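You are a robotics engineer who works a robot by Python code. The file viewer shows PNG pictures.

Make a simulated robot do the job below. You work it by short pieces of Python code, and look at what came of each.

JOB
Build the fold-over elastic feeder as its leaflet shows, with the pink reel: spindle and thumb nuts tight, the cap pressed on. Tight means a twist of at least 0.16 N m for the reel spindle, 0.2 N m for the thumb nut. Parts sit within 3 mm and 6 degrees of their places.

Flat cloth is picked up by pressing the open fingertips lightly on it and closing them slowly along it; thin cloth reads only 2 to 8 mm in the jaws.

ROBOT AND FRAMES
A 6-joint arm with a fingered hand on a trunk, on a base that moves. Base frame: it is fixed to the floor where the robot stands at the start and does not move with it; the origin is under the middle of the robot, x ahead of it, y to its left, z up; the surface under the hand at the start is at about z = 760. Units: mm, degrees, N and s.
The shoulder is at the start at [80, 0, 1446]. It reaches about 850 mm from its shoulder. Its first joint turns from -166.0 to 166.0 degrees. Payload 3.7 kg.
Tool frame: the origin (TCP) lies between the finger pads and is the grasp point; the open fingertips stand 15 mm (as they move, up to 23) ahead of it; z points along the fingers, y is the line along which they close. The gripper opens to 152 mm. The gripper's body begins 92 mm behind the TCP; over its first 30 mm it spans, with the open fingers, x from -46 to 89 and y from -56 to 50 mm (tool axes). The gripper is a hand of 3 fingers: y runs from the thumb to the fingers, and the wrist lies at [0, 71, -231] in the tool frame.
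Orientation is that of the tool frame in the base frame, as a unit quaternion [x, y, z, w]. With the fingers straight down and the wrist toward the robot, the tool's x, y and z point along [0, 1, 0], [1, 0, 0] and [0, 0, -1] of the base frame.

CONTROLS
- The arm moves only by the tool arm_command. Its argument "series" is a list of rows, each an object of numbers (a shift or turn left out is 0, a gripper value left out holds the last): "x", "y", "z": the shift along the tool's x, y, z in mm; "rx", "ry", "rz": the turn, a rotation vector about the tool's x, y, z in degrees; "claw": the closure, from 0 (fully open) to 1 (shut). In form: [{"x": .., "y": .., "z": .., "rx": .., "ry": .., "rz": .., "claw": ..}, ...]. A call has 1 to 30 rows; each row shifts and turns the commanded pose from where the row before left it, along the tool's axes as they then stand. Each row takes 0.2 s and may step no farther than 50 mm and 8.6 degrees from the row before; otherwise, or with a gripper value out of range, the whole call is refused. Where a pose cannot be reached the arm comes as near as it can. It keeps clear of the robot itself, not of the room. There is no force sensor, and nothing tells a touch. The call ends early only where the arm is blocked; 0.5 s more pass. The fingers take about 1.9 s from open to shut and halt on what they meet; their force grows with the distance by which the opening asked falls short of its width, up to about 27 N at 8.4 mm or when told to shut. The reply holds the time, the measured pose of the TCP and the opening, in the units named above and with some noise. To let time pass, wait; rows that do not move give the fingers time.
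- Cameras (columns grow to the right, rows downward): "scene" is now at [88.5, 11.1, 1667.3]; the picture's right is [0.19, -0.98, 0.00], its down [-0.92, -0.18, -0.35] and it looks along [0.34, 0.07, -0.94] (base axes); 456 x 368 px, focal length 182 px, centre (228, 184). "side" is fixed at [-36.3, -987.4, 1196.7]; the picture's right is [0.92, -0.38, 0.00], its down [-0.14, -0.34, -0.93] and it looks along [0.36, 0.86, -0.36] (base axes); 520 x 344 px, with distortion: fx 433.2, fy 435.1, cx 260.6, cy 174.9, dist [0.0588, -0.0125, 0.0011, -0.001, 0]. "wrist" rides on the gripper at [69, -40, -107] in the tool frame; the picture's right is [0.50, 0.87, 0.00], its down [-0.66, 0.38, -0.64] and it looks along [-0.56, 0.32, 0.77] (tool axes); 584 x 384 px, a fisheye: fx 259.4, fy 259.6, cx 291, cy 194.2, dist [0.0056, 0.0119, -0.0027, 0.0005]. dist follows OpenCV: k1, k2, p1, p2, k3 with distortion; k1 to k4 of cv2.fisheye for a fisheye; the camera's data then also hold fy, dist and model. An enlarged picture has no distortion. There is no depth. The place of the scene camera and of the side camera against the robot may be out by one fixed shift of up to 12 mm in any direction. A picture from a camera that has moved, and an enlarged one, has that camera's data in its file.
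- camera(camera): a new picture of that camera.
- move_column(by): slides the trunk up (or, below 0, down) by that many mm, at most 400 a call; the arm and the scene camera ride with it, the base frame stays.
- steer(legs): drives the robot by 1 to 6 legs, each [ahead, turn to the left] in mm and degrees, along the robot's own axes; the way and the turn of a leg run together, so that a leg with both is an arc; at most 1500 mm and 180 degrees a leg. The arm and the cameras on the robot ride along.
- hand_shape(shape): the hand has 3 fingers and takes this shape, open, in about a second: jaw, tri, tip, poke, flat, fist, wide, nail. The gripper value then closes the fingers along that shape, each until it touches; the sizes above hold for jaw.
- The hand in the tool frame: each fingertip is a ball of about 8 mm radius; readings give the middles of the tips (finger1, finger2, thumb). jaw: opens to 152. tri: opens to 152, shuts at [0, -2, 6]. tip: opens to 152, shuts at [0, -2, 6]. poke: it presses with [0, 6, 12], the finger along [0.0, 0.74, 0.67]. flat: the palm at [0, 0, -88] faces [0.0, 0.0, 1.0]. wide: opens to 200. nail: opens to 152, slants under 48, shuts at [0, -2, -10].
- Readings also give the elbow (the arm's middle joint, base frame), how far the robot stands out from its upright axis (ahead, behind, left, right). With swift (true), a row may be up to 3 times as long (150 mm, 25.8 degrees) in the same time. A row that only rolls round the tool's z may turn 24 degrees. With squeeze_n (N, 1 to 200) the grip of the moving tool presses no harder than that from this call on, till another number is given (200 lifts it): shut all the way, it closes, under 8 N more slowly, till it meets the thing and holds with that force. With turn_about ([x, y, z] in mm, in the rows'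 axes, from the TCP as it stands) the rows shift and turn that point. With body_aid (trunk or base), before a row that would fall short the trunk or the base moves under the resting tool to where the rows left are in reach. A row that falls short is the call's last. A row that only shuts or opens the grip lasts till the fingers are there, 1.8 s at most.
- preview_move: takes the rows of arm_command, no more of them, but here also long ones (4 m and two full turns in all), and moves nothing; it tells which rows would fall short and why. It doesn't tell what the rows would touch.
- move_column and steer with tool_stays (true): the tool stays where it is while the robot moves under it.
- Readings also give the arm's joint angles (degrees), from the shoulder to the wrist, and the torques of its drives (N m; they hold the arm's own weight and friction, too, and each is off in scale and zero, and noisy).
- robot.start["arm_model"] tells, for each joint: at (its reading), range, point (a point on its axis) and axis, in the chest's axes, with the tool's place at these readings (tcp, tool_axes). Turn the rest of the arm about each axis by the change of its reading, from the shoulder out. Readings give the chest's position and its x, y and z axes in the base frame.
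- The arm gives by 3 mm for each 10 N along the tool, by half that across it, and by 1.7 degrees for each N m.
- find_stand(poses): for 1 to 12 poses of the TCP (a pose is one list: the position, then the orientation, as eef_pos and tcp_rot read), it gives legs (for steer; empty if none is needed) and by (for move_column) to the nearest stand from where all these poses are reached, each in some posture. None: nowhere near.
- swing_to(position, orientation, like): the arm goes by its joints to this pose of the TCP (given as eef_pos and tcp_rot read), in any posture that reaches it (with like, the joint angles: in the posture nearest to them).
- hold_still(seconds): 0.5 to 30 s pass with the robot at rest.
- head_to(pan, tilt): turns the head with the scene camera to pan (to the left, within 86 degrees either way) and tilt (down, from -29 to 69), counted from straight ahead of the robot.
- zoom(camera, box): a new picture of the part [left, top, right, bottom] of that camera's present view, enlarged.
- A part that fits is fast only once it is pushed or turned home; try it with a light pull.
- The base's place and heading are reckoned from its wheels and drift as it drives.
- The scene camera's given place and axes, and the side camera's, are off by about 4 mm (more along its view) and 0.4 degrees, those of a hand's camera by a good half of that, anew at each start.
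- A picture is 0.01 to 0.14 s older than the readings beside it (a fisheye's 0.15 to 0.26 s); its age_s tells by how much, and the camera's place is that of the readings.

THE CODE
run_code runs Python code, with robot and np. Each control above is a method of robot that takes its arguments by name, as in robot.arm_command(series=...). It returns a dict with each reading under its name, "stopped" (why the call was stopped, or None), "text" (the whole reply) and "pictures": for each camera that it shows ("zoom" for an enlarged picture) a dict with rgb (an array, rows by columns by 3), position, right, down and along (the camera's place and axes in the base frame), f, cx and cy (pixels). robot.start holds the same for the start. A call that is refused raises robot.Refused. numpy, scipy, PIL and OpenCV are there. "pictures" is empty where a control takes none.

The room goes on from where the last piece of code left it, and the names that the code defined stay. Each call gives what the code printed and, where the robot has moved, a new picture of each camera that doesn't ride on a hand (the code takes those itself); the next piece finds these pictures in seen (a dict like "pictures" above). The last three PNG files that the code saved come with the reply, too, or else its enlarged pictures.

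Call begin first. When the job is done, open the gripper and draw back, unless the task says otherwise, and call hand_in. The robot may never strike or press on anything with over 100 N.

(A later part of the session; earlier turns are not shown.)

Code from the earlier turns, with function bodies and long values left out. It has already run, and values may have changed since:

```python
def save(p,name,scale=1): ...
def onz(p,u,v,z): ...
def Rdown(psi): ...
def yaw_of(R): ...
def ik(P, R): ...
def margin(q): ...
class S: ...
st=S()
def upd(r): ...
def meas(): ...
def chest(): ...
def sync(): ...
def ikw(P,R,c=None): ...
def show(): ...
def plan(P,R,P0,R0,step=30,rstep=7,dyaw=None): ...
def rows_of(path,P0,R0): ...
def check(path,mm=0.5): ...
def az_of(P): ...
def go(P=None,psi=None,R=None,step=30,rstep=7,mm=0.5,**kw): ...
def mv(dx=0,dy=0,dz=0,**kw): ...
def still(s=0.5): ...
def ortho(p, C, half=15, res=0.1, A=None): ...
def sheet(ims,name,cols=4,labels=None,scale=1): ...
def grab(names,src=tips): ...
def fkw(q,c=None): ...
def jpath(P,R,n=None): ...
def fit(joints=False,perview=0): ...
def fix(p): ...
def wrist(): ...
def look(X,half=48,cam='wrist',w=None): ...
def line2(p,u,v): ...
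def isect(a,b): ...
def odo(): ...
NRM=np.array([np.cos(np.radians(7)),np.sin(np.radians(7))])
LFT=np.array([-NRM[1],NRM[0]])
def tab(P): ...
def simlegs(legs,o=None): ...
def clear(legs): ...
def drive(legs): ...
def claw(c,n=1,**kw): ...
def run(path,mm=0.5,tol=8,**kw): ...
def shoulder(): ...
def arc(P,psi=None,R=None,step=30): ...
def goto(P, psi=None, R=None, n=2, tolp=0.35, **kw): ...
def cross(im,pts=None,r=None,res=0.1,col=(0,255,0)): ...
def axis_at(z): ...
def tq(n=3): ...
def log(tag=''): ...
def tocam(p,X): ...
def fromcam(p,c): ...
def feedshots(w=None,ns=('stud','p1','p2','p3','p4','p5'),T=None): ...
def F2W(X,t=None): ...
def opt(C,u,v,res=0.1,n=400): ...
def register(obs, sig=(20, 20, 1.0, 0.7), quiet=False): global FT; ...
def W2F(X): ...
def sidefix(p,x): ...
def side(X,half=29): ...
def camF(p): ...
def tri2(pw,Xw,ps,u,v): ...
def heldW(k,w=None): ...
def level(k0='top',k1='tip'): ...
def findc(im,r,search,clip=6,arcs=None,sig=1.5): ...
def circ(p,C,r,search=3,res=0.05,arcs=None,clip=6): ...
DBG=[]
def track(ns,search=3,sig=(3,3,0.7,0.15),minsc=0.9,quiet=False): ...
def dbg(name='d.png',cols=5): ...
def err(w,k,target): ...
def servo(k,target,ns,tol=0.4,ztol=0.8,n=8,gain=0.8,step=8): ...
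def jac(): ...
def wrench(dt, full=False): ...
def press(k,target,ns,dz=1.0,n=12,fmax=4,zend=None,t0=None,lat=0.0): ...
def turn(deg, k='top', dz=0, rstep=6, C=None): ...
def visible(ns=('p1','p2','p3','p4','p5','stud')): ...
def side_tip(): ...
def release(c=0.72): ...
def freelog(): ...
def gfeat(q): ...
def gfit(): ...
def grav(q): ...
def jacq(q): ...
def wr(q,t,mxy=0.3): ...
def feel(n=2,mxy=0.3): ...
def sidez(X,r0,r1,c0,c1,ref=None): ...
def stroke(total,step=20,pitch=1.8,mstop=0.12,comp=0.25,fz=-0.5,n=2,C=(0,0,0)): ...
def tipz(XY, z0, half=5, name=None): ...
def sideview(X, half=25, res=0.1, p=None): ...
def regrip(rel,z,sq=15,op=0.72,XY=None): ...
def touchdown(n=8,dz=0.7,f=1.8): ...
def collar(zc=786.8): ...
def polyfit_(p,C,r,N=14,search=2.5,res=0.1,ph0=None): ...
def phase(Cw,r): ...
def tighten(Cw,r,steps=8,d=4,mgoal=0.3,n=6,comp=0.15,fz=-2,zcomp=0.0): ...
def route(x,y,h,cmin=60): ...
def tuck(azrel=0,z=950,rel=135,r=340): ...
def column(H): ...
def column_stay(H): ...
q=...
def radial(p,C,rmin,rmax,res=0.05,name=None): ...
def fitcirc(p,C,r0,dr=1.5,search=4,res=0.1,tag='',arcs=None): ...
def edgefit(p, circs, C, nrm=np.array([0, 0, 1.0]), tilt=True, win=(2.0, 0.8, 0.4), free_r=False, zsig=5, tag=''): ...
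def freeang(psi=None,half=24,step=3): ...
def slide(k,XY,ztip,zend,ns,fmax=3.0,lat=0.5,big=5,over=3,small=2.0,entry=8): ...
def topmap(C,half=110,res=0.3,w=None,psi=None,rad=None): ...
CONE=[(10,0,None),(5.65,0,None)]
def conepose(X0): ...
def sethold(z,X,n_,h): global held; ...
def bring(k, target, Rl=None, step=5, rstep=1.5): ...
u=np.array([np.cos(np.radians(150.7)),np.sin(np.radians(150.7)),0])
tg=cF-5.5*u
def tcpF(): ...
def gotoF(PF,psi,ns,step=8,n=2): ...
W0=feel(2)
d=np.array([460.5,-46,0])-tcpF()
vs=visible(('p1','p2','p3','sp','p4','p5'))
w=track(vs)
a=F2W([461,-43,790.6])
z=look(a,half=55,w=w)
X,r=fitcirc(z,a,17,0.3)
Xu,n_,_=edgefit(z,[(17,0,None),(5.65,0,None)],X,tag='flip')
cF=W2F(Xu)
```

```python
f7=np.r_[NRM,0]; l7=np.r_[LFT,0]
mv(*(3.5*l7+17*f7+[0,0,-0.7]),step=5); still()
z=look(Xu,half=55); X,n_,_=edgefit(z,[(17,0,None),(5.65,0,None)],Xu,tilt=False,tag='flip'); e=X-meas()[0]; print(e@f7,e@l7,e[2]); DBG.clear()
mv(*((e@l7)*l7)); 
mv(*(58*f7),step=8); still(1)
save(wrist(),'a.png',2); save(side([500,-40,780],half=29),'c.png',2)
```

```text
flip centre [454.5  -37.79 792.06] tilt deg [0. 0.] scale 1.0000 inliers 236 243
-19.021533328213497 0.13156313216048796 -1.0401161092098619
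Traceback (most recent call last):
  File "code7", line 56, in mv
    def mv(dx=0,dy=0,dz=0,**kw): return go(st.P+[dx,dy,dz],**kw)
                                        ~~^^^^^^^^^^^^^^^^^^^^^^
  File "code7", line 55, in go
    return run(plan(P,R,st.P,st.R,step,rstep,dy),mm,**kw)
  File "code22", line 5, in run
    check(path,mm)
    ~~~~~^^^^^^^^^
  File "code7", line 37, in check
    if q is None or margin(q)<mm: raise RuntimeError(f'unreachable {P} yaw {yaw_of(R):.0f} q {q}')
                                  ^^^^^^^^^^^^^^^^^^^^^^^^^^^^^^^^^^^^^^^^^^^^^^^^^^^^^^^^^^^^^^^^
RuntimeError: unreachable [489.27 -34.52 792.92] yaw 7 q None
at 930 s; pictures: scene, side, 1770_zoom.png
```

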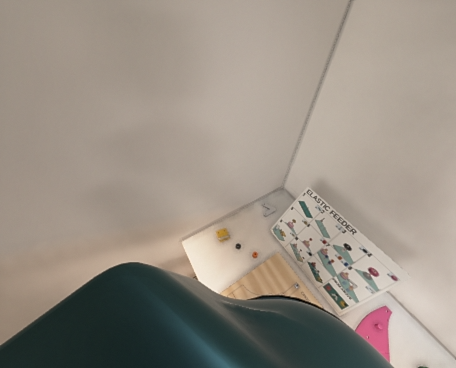

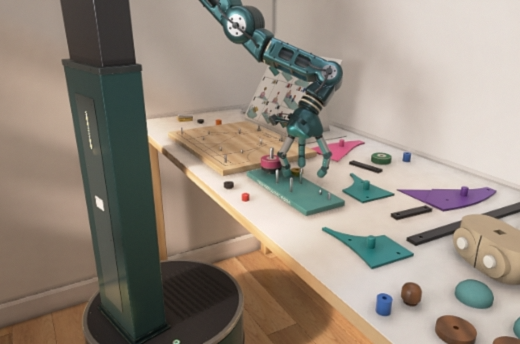

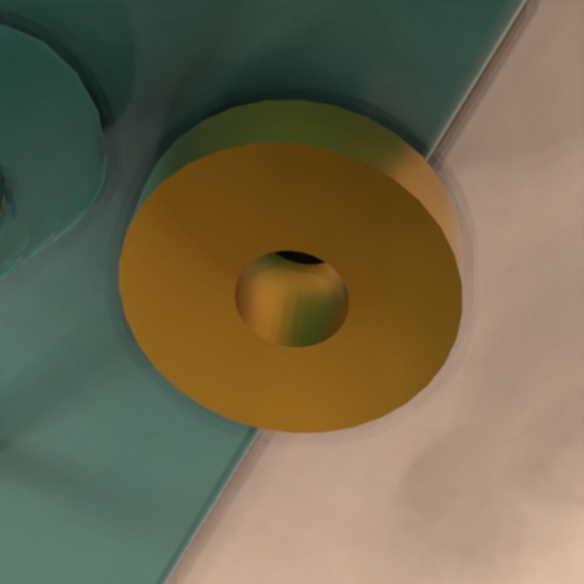

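```python
Pk=meas()[0].copy(); cp,cR=chest()
for H in (1340,1320,1300):
    print(H,[None if (q:=ikw(Pk+f7*s+[0,0,dz],Rdown(7),(np.array([cp[0],cp[1],H]),cR))) is None else round(float(margin(q))) for s,dz in ((-8,45),(0,0),(30,0),(60,0),(60,40))])
mv(*(-8*f7)); mv(dz=110,step=15); column(1325); print(meas()[0])
goto(Pk-8*f7+[0,0,12],psi=7,step=10); goto(Pk-8*f7+[0,0,0.8],psi=7,step=4)
z=look(Xu,half=55); X,r=fitcirc(z,Xu,17,0.3); X,n_,_=edgefit(z,[(17,0,None),(5.65,0,None)],X,tilt=False,tag='flip'); e=X-meas()[0]; print(e@f7,e@l7,e[2]); DBG.clear()
check(plan(st.P+68*f7,st.R,st.P,st.R))
mv(*((e@l7)*l7+(e@f7+18)*f7+[0,0,e[2]+2.6]),step=4); still()
z=look(Xu,half=55); X,n_,_=edgefit(z,[(17,0,None),(5.65,0,None)],X,tilt=False,tag='flip'); e=X-meas()[0]; print(e@f7,e@l7,e[2]); DBG.clear()
assert abs(e@l7)<2 and -5<e[2]<-1.5
mv(*(58*f7),step=8); still(1)
save(wrist(),'a.png',2); save(side([500,-40,780],half=29),'c.png',2)
```

```text
1340 [-4, 5, 8, 16, 2]
1320 [-7, 1, 3, 7, -3]
1300 [-11, -3, -1, 2, -7]
Traceback (most recent call last):
  File "code7", line 56, in mv
    def mv(dx=0,dy=0,dz=0,**kw): return go(st.P+[dx,dy,dz],**kw)
                                        ~~^^^^^^^^^^^^^^^^^^^^^^
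  File "code7", line 55, in go
    return run(plan(P,R,st.P,st.R,step,rstep,dy),mm,**kw)
  File "code22", line 5, in run
    check(path,mm)
    ~~~~~^^^^^^^^^
  File "code7", line 37, in check
    if q is None or margin(q)<mm: raise RuntimeError(f'unreachable {P} yaw {yaw_of(R):.0f} q {q}')
                                  ^^^^^^^^^^^^^^^^^^^^^^^^^^^^^^^^^^^^^^^^^^^^^^^^^^^^^^^^^^^^^^^^
RuntimeError: unreachable [466.93 -37.26 861.67] yaw 7 q [  66.31   32.38    0.     59.94  -34.41 -114.72  -61.4 ]
at 931 s; pictures: scene, side
```

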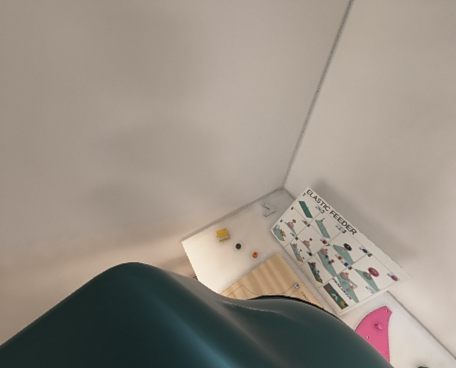

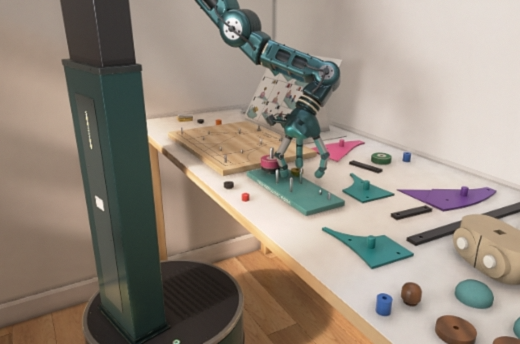

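```python
mv(dz=14,step=7); column_stay(1337); print(meas()[0],chest()[0],st.last['joint angles'])
goto(Pk-8*f7+[0,0,0.8],psi=7,step=4)
z=look(Xu,half=55); X,r=fitcirc(z,Xu,17,0.3); X,n_,_=edgefit(z,[(17,0,None),(5.65,0,None)],X,tilt=False,tag='flip'); e=X-meas()[0]; print(e@f7,e@l7,e[2]); DBG.clear()
check(plan(st.P+68*f7,st.R,st.P,st.R))
mv(*((e@l7)*l7+(e@f7+18)*f7+[0,0,e[2]+2.6]),step=4); still()
z=look(Xu,half=55); X,n_,_=edgefit(z,[(17,0,None),(5.65,0,None)],X,tilt=False,tag='flip'); e=X-meas()[0]; print(e@f7,e@l7,e[2]); DBG.clear()
assert abs(e@l7)<2 and -5<e[2]<-1.2
mv(*(58*f7),step=8); still(1)
save(wrist(),'a.png',2); save(side([500,-40,780],half=29),'c.png',2)
```

```text
[468.7 -37.7 806.4] [ 132.7  285.4 1338.3] [66.3, 32.0, 0.0, 59.2, -34.1, -113.6, -60.7]
flip centre [457.36 -38.41 791.61] tilt deg [0. 0.] scale 1.0000 inliers 238 244
-7.052929465716377 -2.1669650543775907 -3.0944730191861254
flip centre [456.84 -37.75 790.94] tilt deg [0. 0.] scale 1.0000 inliers 238 241
-19.830784821498895 2.287649342672515 -3.4574058171951947
Traceback (most recent call last):
  File "code74", line 8, in <module>
    assert abs(e@l7)<2 and -5<e[2]<-1.2
           ^^^^^^^^^^^^^^^^^^^^^^^^^^^^
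AssertionError
at 938 s; pictures: scene, side, 1783_zoom.png, 1787_zoom.png
```

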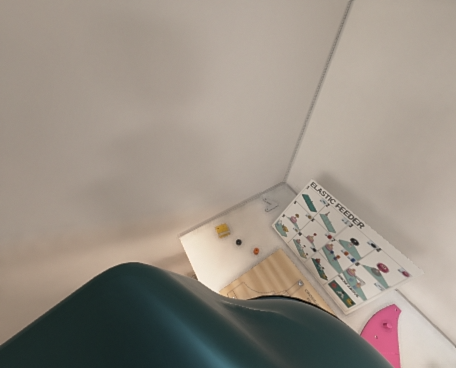

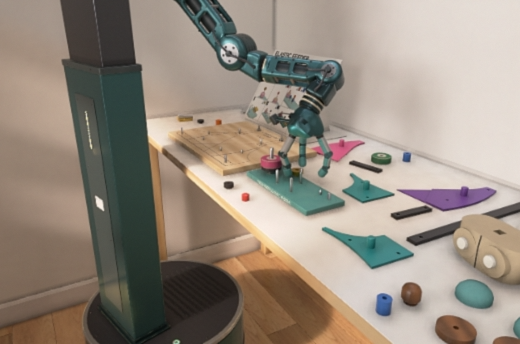

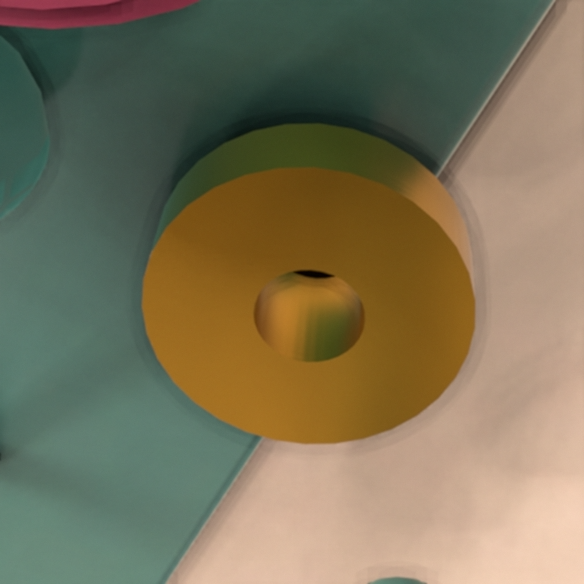

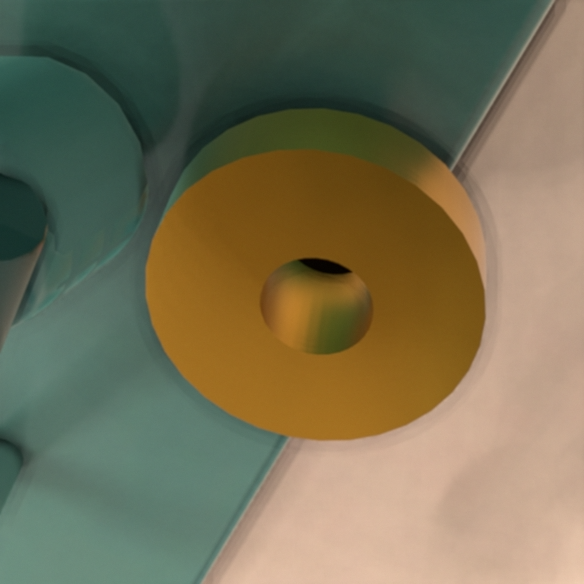

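```python
for i in range(4):
    mv(*(0.6*(e@l7)*l7)); still()
    z=look(Xu,half=55); X,n_,_=edgefit(z,[(17,0,None),(5.65,0,None)],X,tilt=False,tag='flip'); e=X-meas()[0]; print(e@f7,e@l7,e[2]); DBG.clear()
    if abs(e@l7)<1.0: break
assert abs(e@l7)<1.6 and -5.5<e[2]<-1.2
mv(*(57*f7),step=8); still(1)
save(wrist(),'a.png',2); save(side([500,-40,780],half=29),'c.png',2)
```

```text
flip centre [455.14 -37.8  791.01] tilt deg [0. 0.] scale 1.0000 inliers 239 244
-21.028052180424186 -0.9439095763466274 -3.992642260738876
at 942 s; pictures: scene, side, a.png, c.png
```

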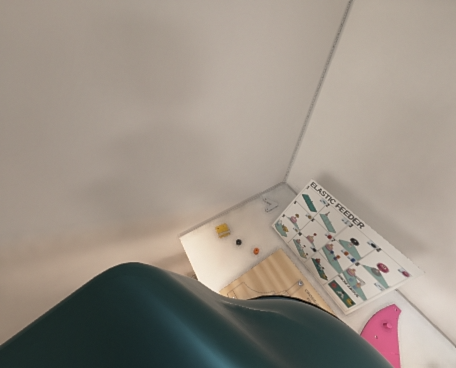

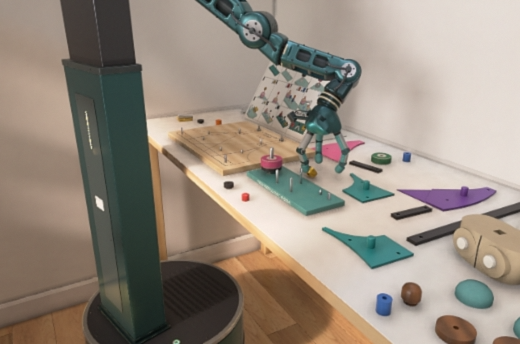

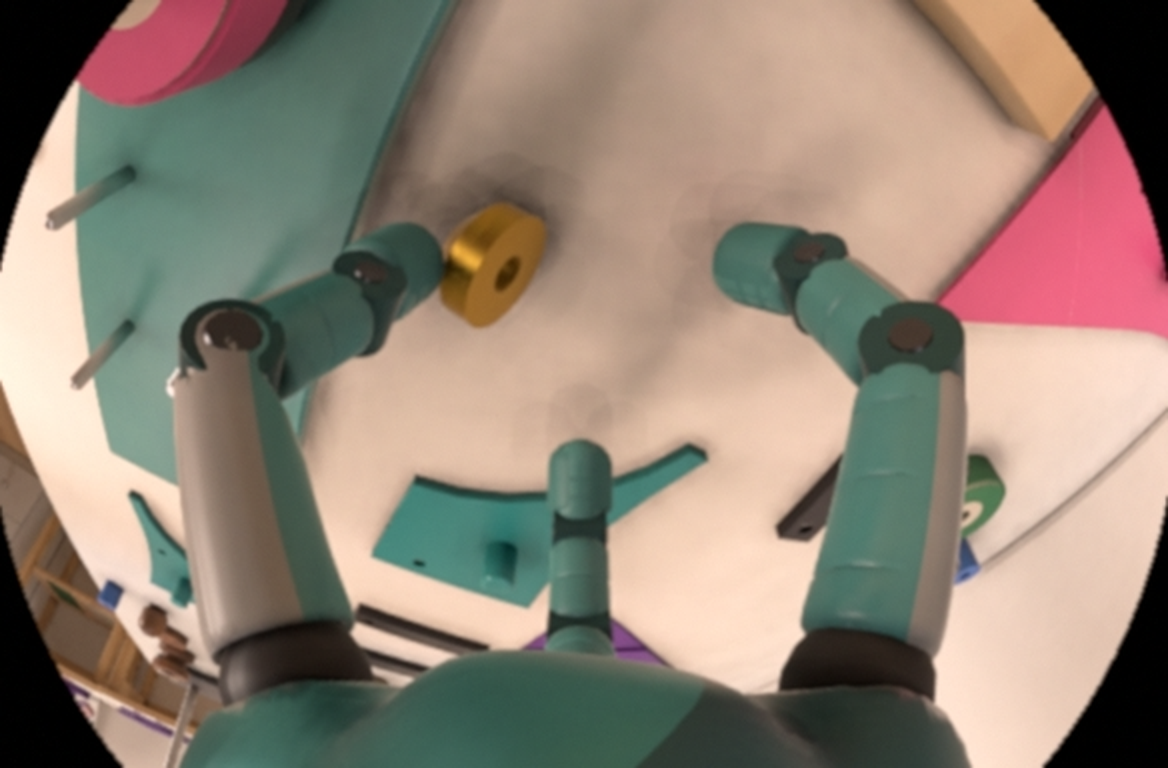

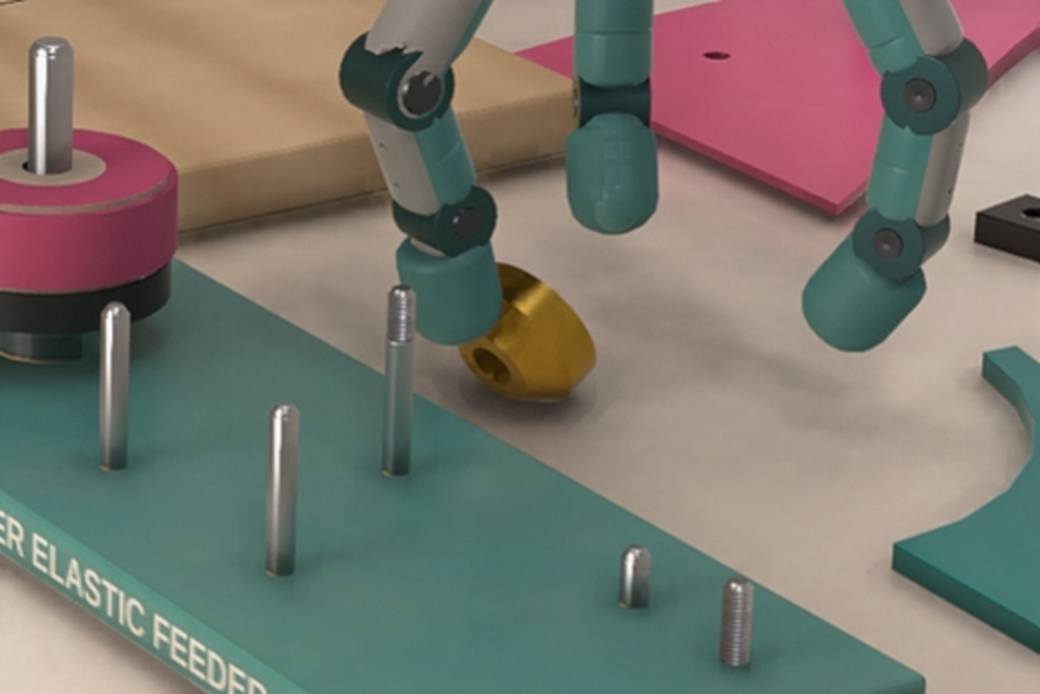

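```python
w=wrist(); c0=onz(w,508/2,272/2,778); z=look(c0,half=48,w=w); save(z,'a.png',1.5)
th=np.radians(50); n0=np.r_[np.sin(th)*NRM,np.cos(th)]
def conefit(z,C,n0,win=(4,2,0.8,0.4)):
    return edgefit(z,[(17,0,None),(5.65,0,None)],C,nrm=n0,win=win,tag='tilted')
Xk,nk,_=conefit(z,c0,n0); print(nk,np.degrees(np.arccos(nk[2])),np.degrees(np.arctan2(nk[1],nk[0])))
P,R=meas(); thumb=P+R@np.array(st.last['fingertips'][2]); print('thumb',thumb,'rel',(thumb-Xk)@f7,(thumb-Xk)@l7,'from edge',(W2F(thumb)-[466.5,-40,0])@f7)
dbg('b.png'); print(feel(3))
```

```text
tilted centre [508.05 -27.19 776.92] tilt deg [47.57 15.24] scale 1.0000 inliers 232 241
[0.83 0.27 0.49] 60.67383938090804 17.76495386198816
thumb [485.52 -34.81 789.27] rel -23.290477203605345 -4.817230074359413 from edge 23.400690164769113
[ 0.41 -0.27 -0.15  0.09  0.06 -0.02]
at 943 s; pictures: scene, side, a.png, b.png
```

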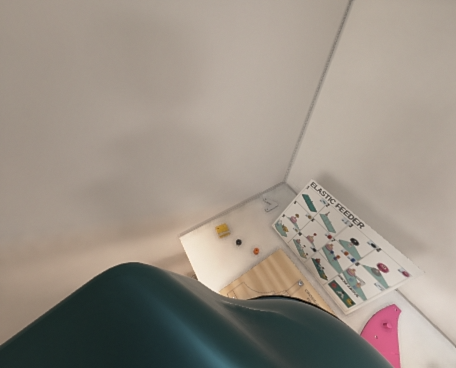

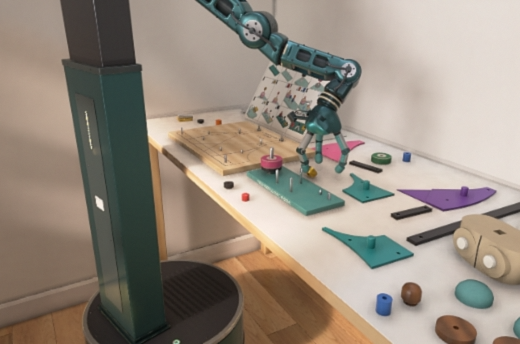

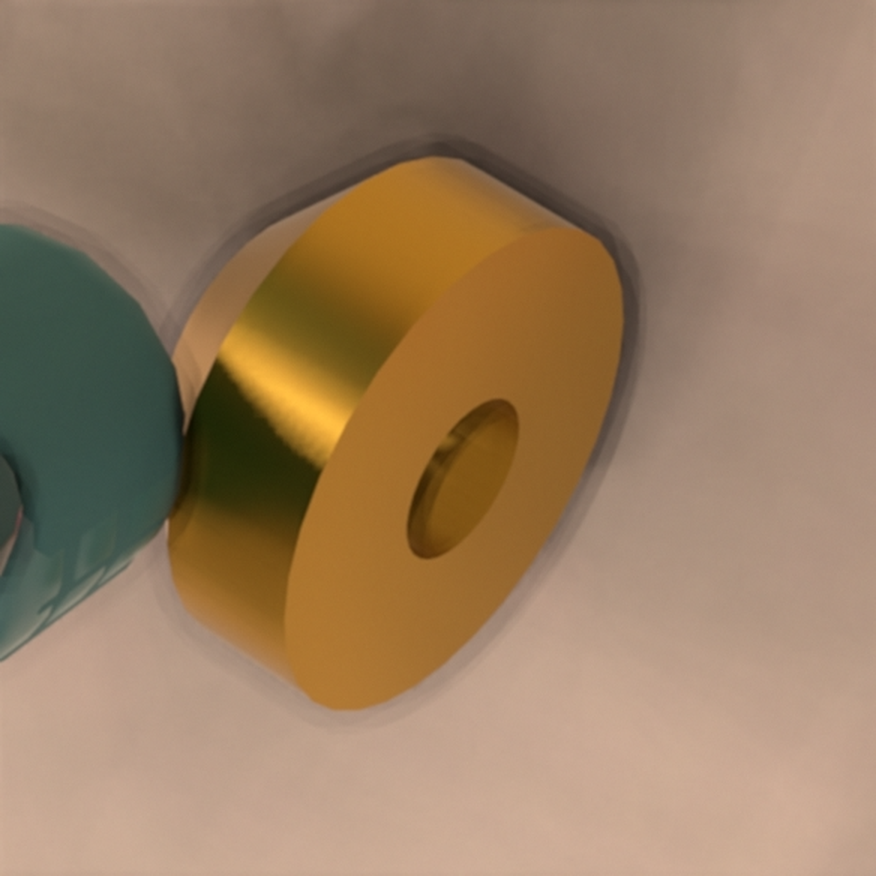

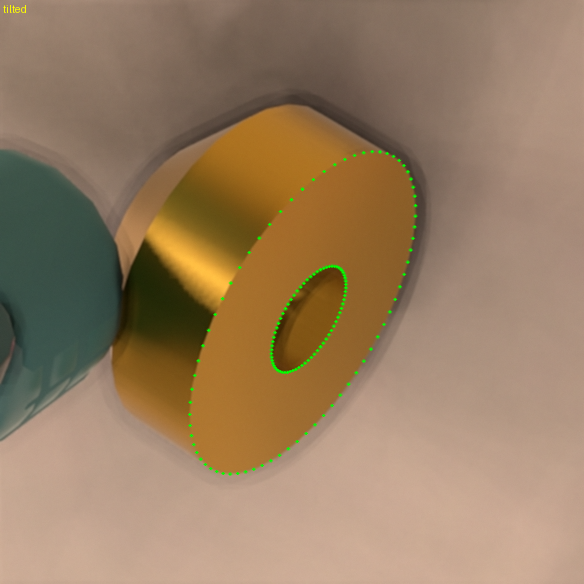

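```python
def thumbW():
    P,R=meas(); return P+R@np.array(st.last['fingertips'][2])
turn(8,C=[0,-41,6],rstep=2); still()
def tilted(C,n0):
    z=look(C,half=55); X,n_,_=conefit(z,C,n0); azm=np.degrees(np.arctan2(n_[1],n_[0])); f=np.array([np.cos(np.radians(azm)),np.sin(np.radians(azm)),0]); l=np.array([-f[1],f[0],0]); t=thumbW()-X
    print('tilt %.1f az %.1f'%(np.degrees(np.arccos(n_[2])),azm),'thumb f %.1f l %.1f z %.1f'%(t@f,t@l,thumbW()[2])); return X,n_,f,l
Xk,nk,fk_,lk=tilted(Xk,nk)
mv(*(6*fk_+[0,0,3.8]),step=1.5); still()
th=np.radians(68); Xk,nk,fk_,lk=tilted(Xk+3.5*fk_,np.r_[np.sin(th)*fk_[:2],np.cos(th)])
dbg('b.png'); save(side([510,-30,780],half=29),'c.png',2)
```

```text
tilted centre [507.62 -27.59 777.85] tilt deg [47.2 15.1] scale 1.0000 inliers 229 239
tilt 59.9 az 17.7 thumb f -23.8 l -1.1 z 788.8
tilted centre [511.8  -27.09 776.64] tilt deg [51.94 16.72] scale 1.0000 inliers 216 221
tilt 72.2 az 17.8 thumb f -24.5 l -0.4 z 791.6
at 947 s; pictures: scene, side, b.png, c.png
```

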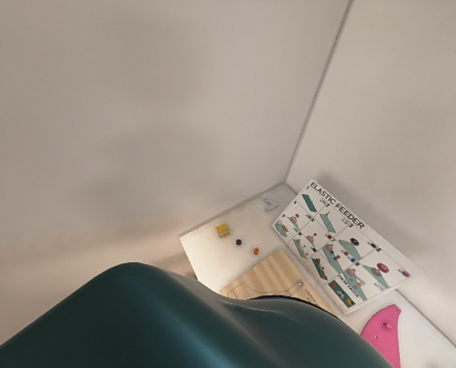

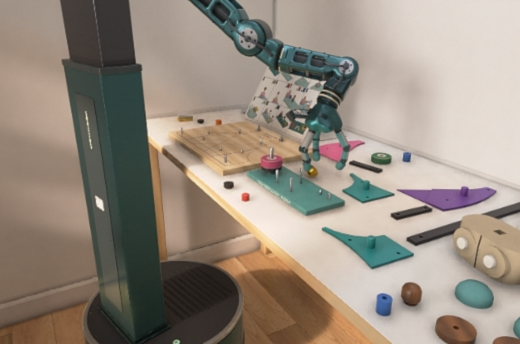

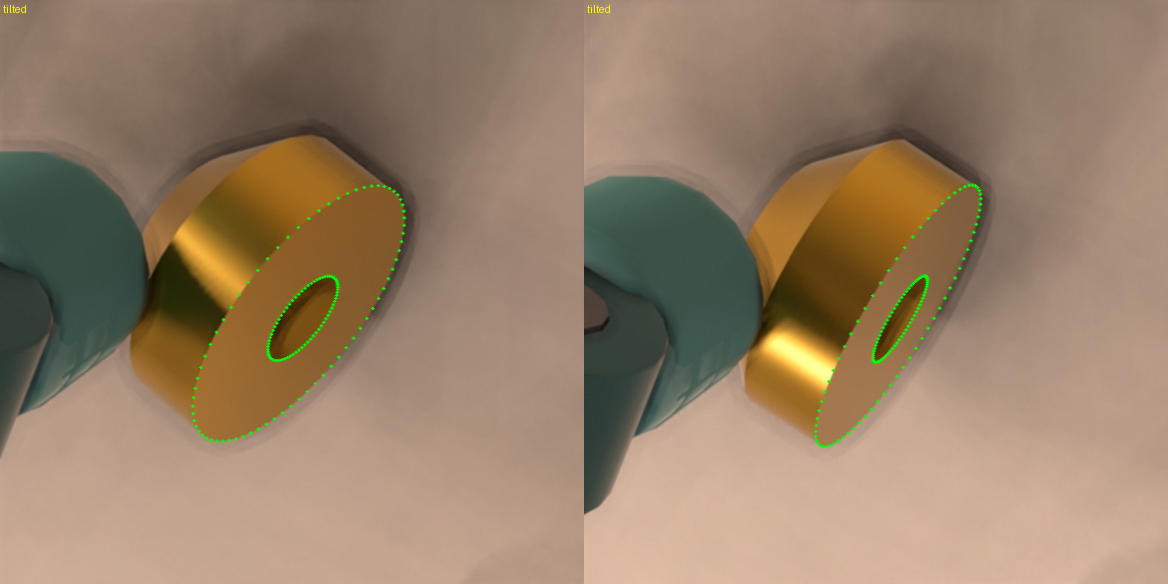

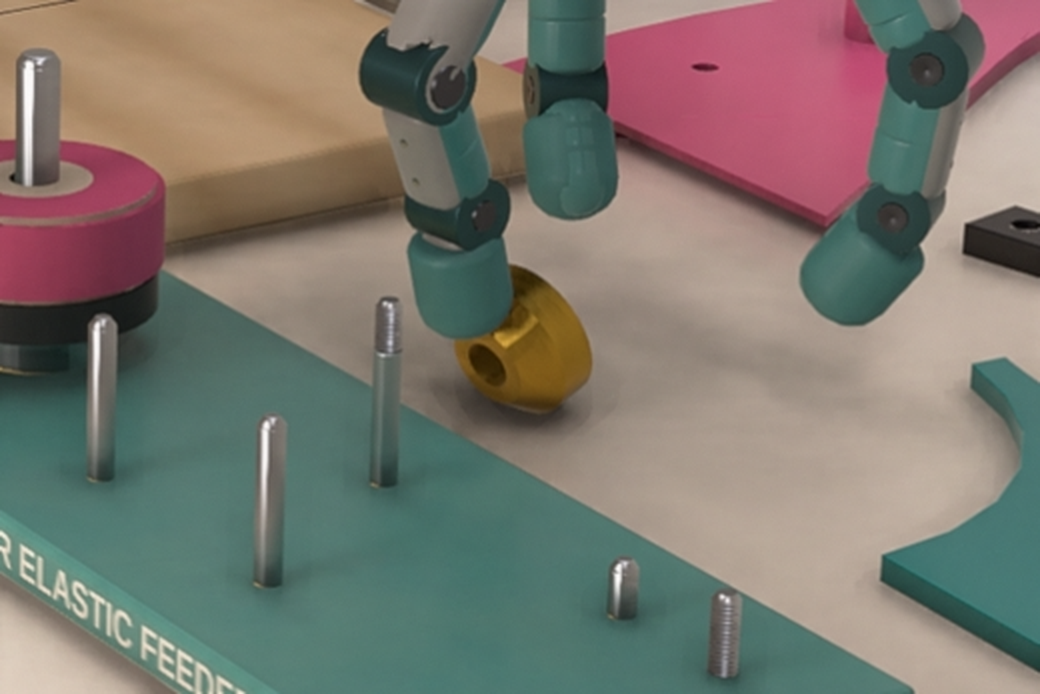

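```python
mv(*(6*fk_+[0,0,2.6]),step=1.5); mv(*(3.0*fk_+[0,0,0.9]),step=1.0); still(1)
print(thumbW()); save(look(Xk+5*fk_,half=60),'a.png',1.5); save(side([510,-30,780],half=29),'c.png',2)
```

```text
[499.02 -30.31 795.22]
at 951 s; pictures: scene, side, a.png, c.png
```

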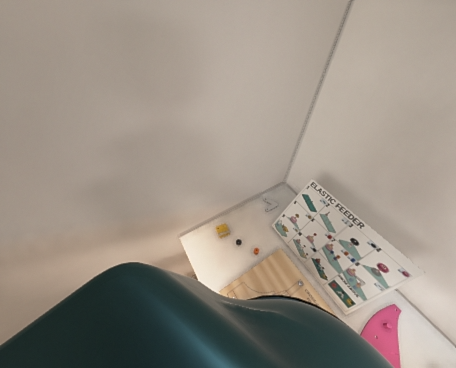

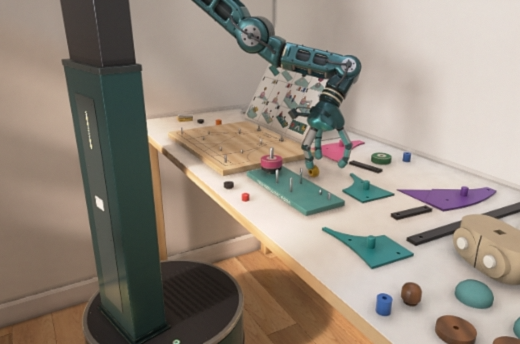

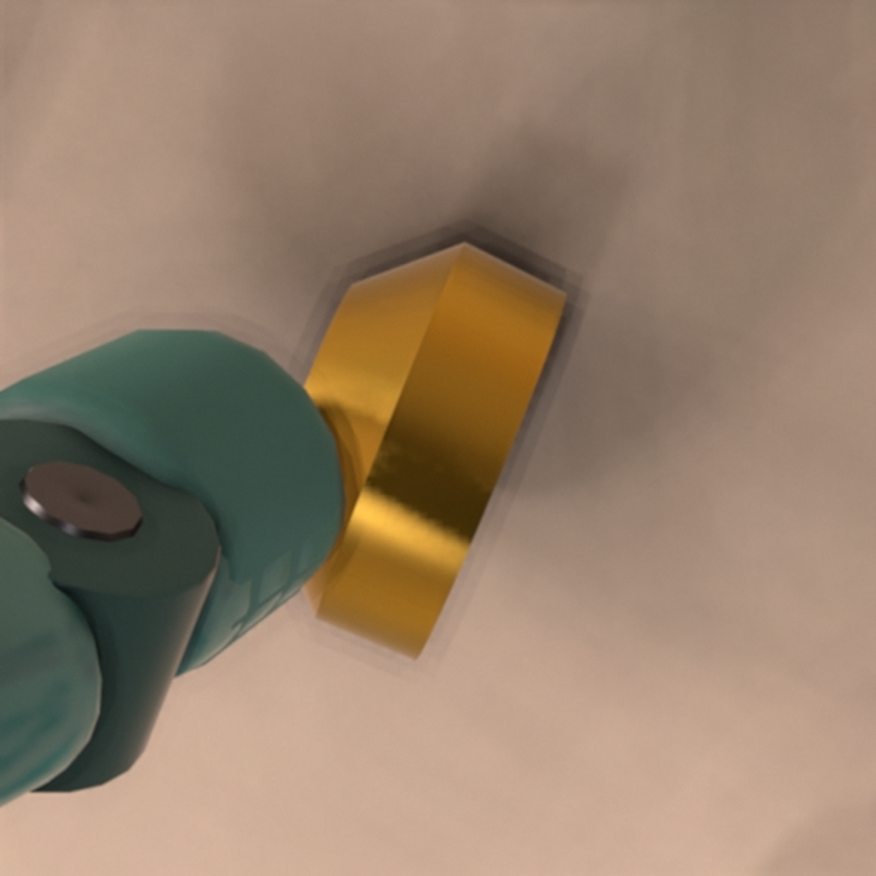

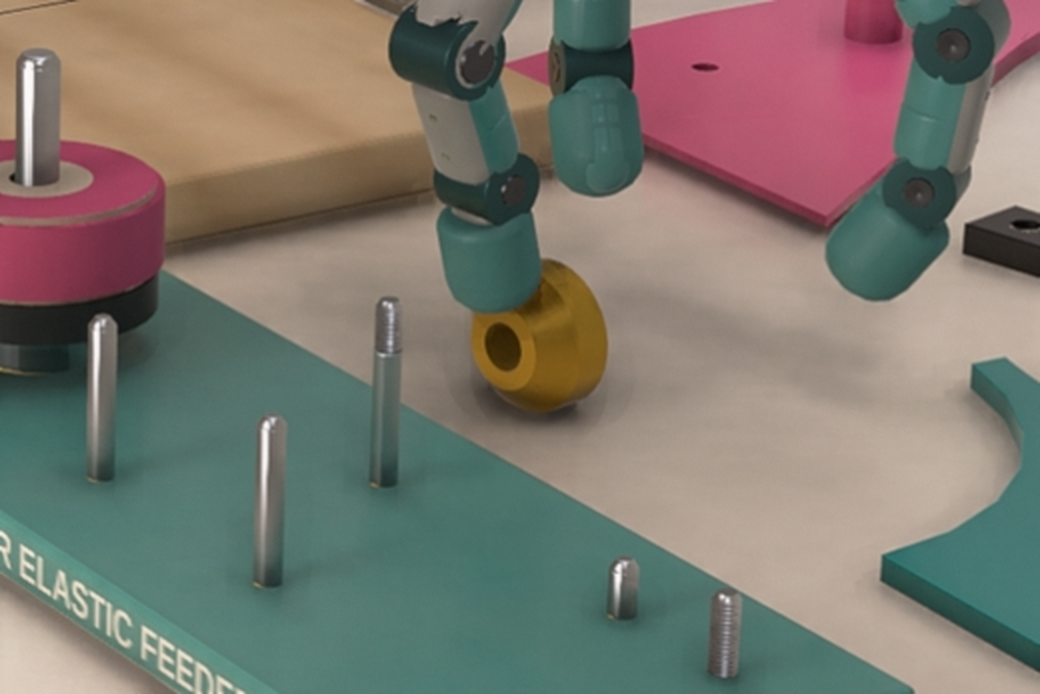

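```python
mv(*(-9*fk_),step=2); still()
s_a=side([510,-30,780],half=29)['rgb']
mv(dz=-13,step=3); still(); print(thumbW(),(thumbW()-Xk)@fk_,(thumbW()-Xk)@lk)
s_b=side([510,-30,780],half=29)['rgb']; za=look(Xk+5*fk_,half=60)['rgb']
sheet([s_a,s_b],'c.png',scale=1.5); save(za,'a.png',1.5)
```

```text
[490.23 -33.92 781.86] -22.622256285431877 0.10993789136565396
at 954 s; pictures: scene, side, c.png, a.png
```

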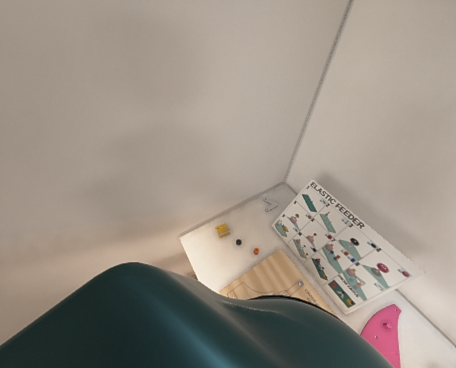

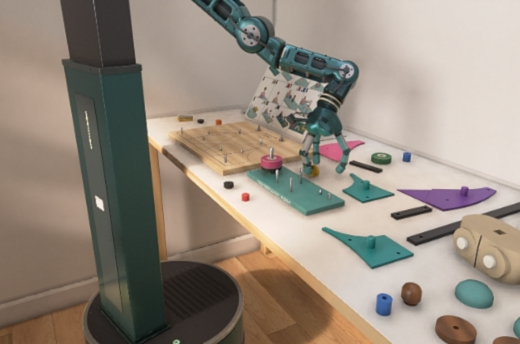

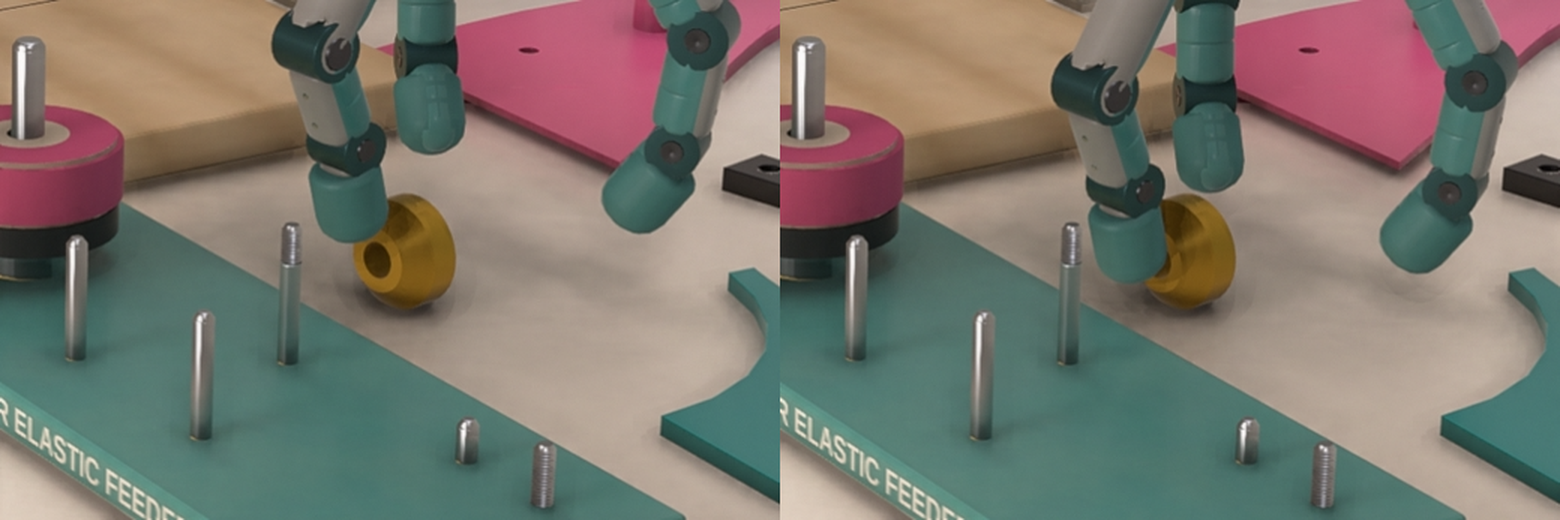

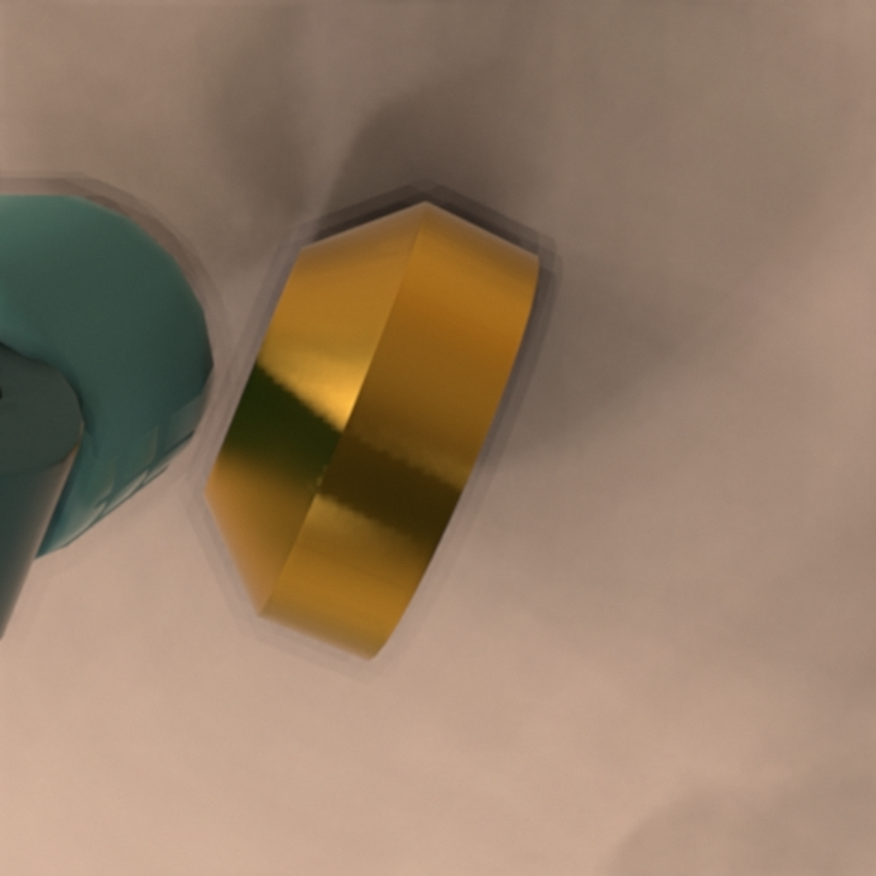

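```python
path=plan(st.P+3*fk_+[0,0,0.5],st.R,st.P,st.R,1.5); p1_=path[-1][0]
path+=plan(p1_+9*fk_+[0,0,6],st.R,p1_,st.R,2); p2_=path[-1][0]
path+=plan(p2_+8*fk_+[0,0,3],st.R,p2_,st.R,2)
run(path); still(1)
save(wrist(),'a.png',2); save(side([510,-30,780],half=29),'c.png',2)
```

```text
at 958 s; pictures: scene, side, a.png, c.png
```

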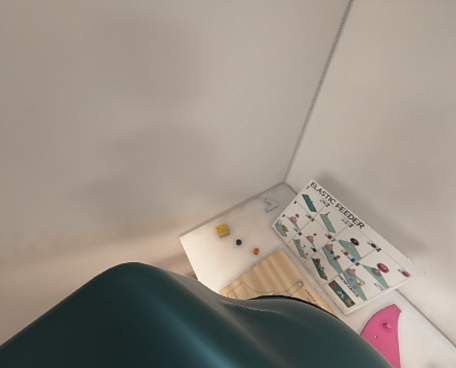

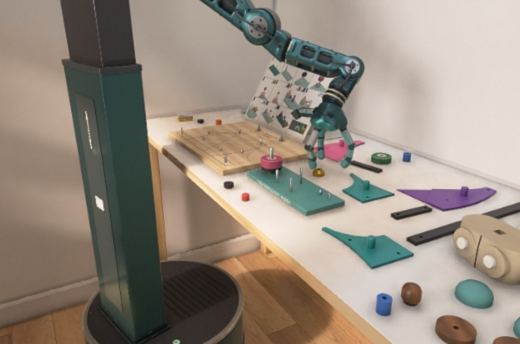

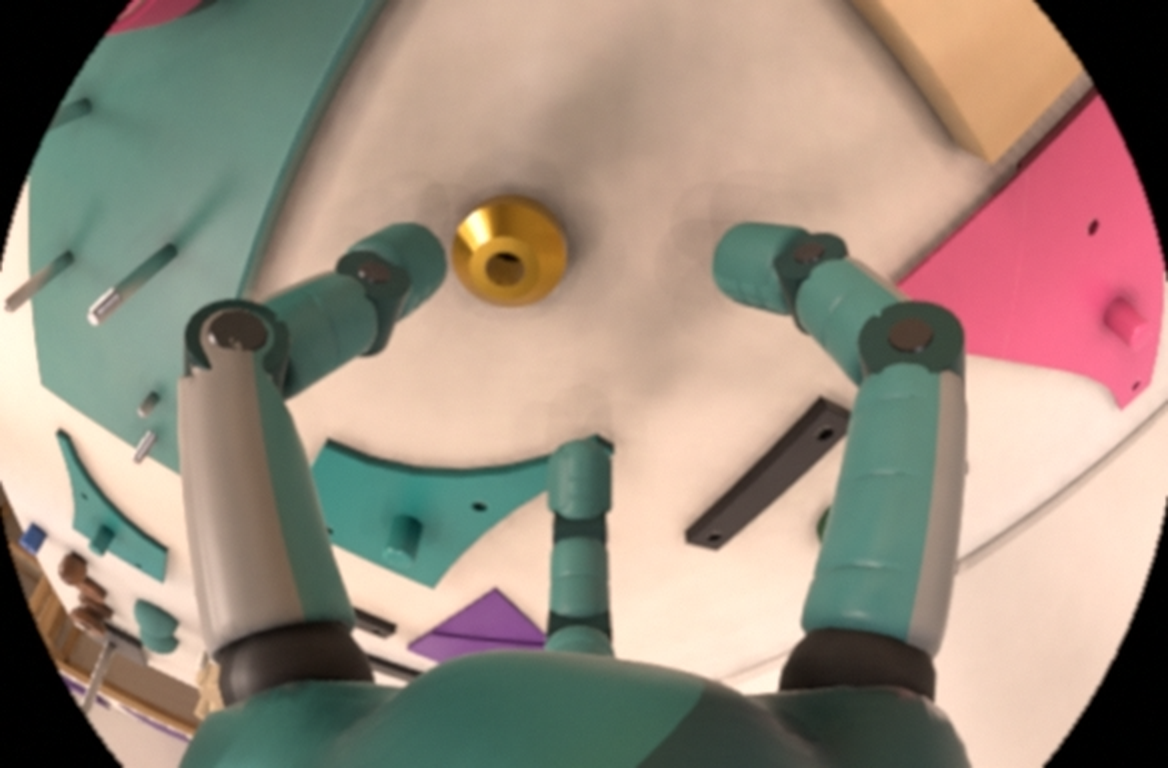

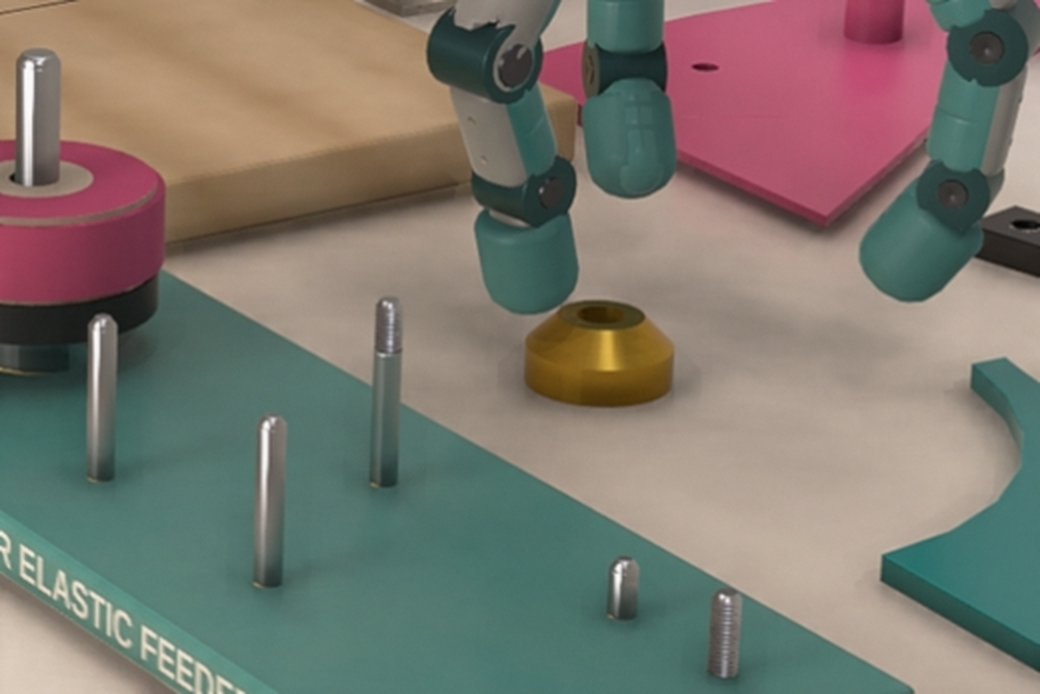

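```python
w=wrist(); c0=onz(w,505/2,267/2,775); z=look(c0,half=48,w=w); X,r=fitcirc(z,c0,5.65,0.0); Xc,n_,_=edgefit(z,CONE,X,tilt=False,tag='cone'); DBG.clear()
go(st.P+[0,0,25],psi=40,step=10); go([520,0,860],psi=92); column(1385); goto([520,0,870],psi=96)
ims=[]
for shp in ('tri','jaw','wide'):
    upd(robot.hand_shape(shape=shp)); c=0.76 if shp!='wide' else 0.82
    claw(c,3); still(1); print(shp,st.last['opening'],st.last['fingertips'])
    PF=tcpF(); ims.append(sideview(PF+[0,0,10],half=55,res=0.2,p=side(PF,half=35)))
sheet(ims,'a.png',cols=3)
```

```text
cone centre [530.74 -18.86 774.3 ] tilt deg [0. 0.] scale 1.0000 inliers 241 244
tri 36.9 [[23.2, 12.8, 5.2], [-22.6, 13.0, 6.2], [-0.2, -26.9, 5.8]]
jaw 36.5 [[23.6, 12.3, 5.6], [-23.2, 13.0, 6.2], [0.4, -26.0, 5.8]]
wide 35.3 [[22.1, 13.1, 6.4], [-23.4, 13.2, 5.9], [0.1, -25.9, 5.5]]
at 981 s; pictures: scene, side, a.png
```

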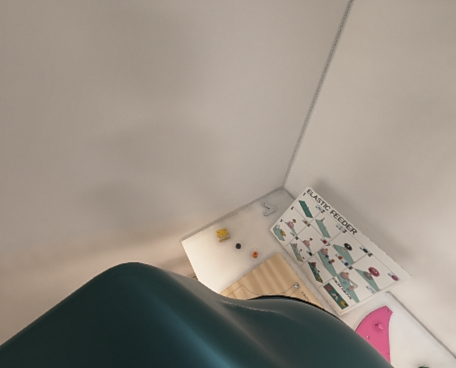

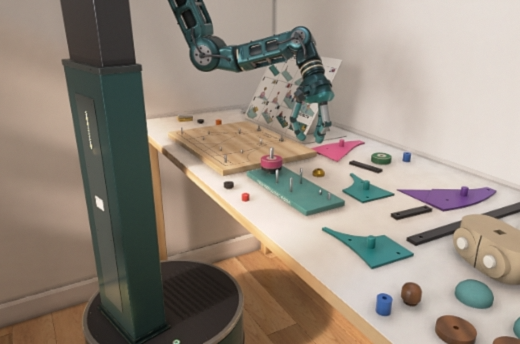

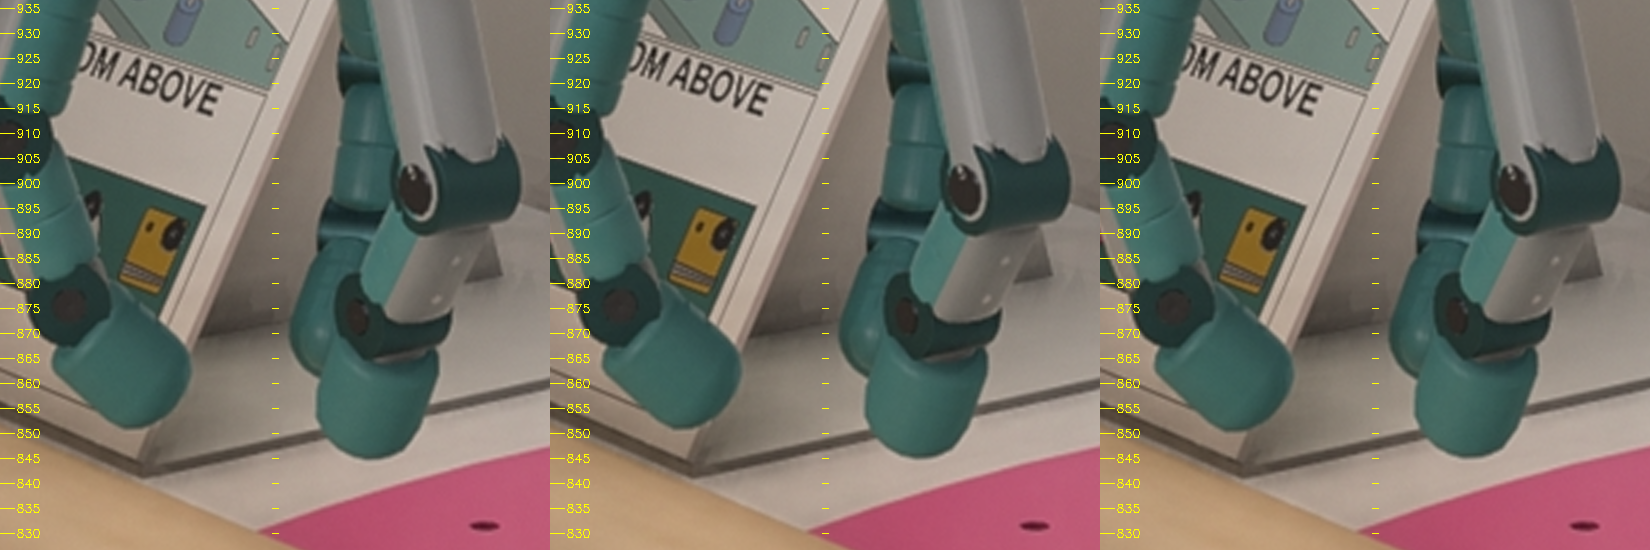

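```python
upd(robot.hand_shape(shape='tri')); claw(0.69,3)
def findcone(X0,tilt=False,half=55,search=5):
    z=look(X0,half=half); X,r=fitcirc(z,X0,5.65,0.0,search=search); DBG.pop(); X,n_,_=edgefit(z,CONE,X,tilt=tilt,tag='cone'); return z,X,n_
goto([Xc[0],Xc[1],795],psi=96,step=15); z,X,n_=findcone(Xc)
goto([X[0],X[1],779],psi=96,step=6); z,X,n_=findcone(X); e=X-axis_at(X[2]); print(e); mv(e[0]*0.7,e[1]*0.7,0)
def conetest(sq,press=2.0):
    global X
    touchdown(n=10,dz=0.8,f=press)
    claw(1,2,squeeze_n=min(sq,5)); 
    if sq>5: claw(1,2,squeeze_n=sq)
    still(); z,X,n_=findcone(X,True); print('  grip rel',X-meas()[0],st.last['opening'])
    mv(dz=7,step=3); still(); z,X,n_=findcone(X+[0,0,4],True); rel=X-meas()[0]; print('  lift rel',rel,st.last['opening'])
    for k in range(3):
        mv(30,10,0,step=12); mv(-30,-10,0,step=12); still(); z,X,n_=findcone(meas()[0]+rel,True); rel=X-meas()[0]; print('  t',st.last['time_s'],'rel',rel,st.last['opening'])
        if st.last['opening']<25 or n_[2]<0.997: break
    mv(dz=-4.5,step=2); release(0.69)
conetest(8); dbg(cols=4)
```

```text
cone centre [532.23 -18.84 773.74] tilt deg [0. 0.] scale 1.0000 inliers 232 239
cone centre [531.97 -19.2  774.17] tilt deg [0. 0.] scale 1.0000 inliers 222 238
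[-0.74  1.    0.  ]
z 776.6 Fz 1.1 45.9
z 775.2 Fz -0.5 46.0
z 775.4 Fz -3.6 46.0
cone centre [532.77 -16.27 775.5 ] tilt deg [ 0.04 -0.01] scale 1.0000 inliers 227 243
  grip rel [0.97 2.83 0.6 ] 28.8
cone centre [531.97 -17.46 781.09] tilt deg [-0.43  0.23] scale 1.0000 inliers 224 244
  lift rel [-0.53  0.54 -1.41] 28.7
cone centre [532.75 -16.25 781.86] tilt deg [-1.17 -0.59] scale 1.0000 inliers 221 237
  t 1003.8 rel [-0.55  0.55 -0.94] 27.2
cone centre [532.25 -16.06 781.6 ] tilt deg [-0.83 -0.07] scale 1.0000 inliers 224 239
  t 1006.6 rel [-0.65  1.04 -1.6 ] 27.3
cone centre [532.13 -16.62 780.4 ] tilt deg [-0.48  0.25] scale 1.0000 inliers 224 244
  t 1009.5 rel [-0.37  2.38 -1.2 ] 27.0
at 1013 s; pictures: scene, side
```

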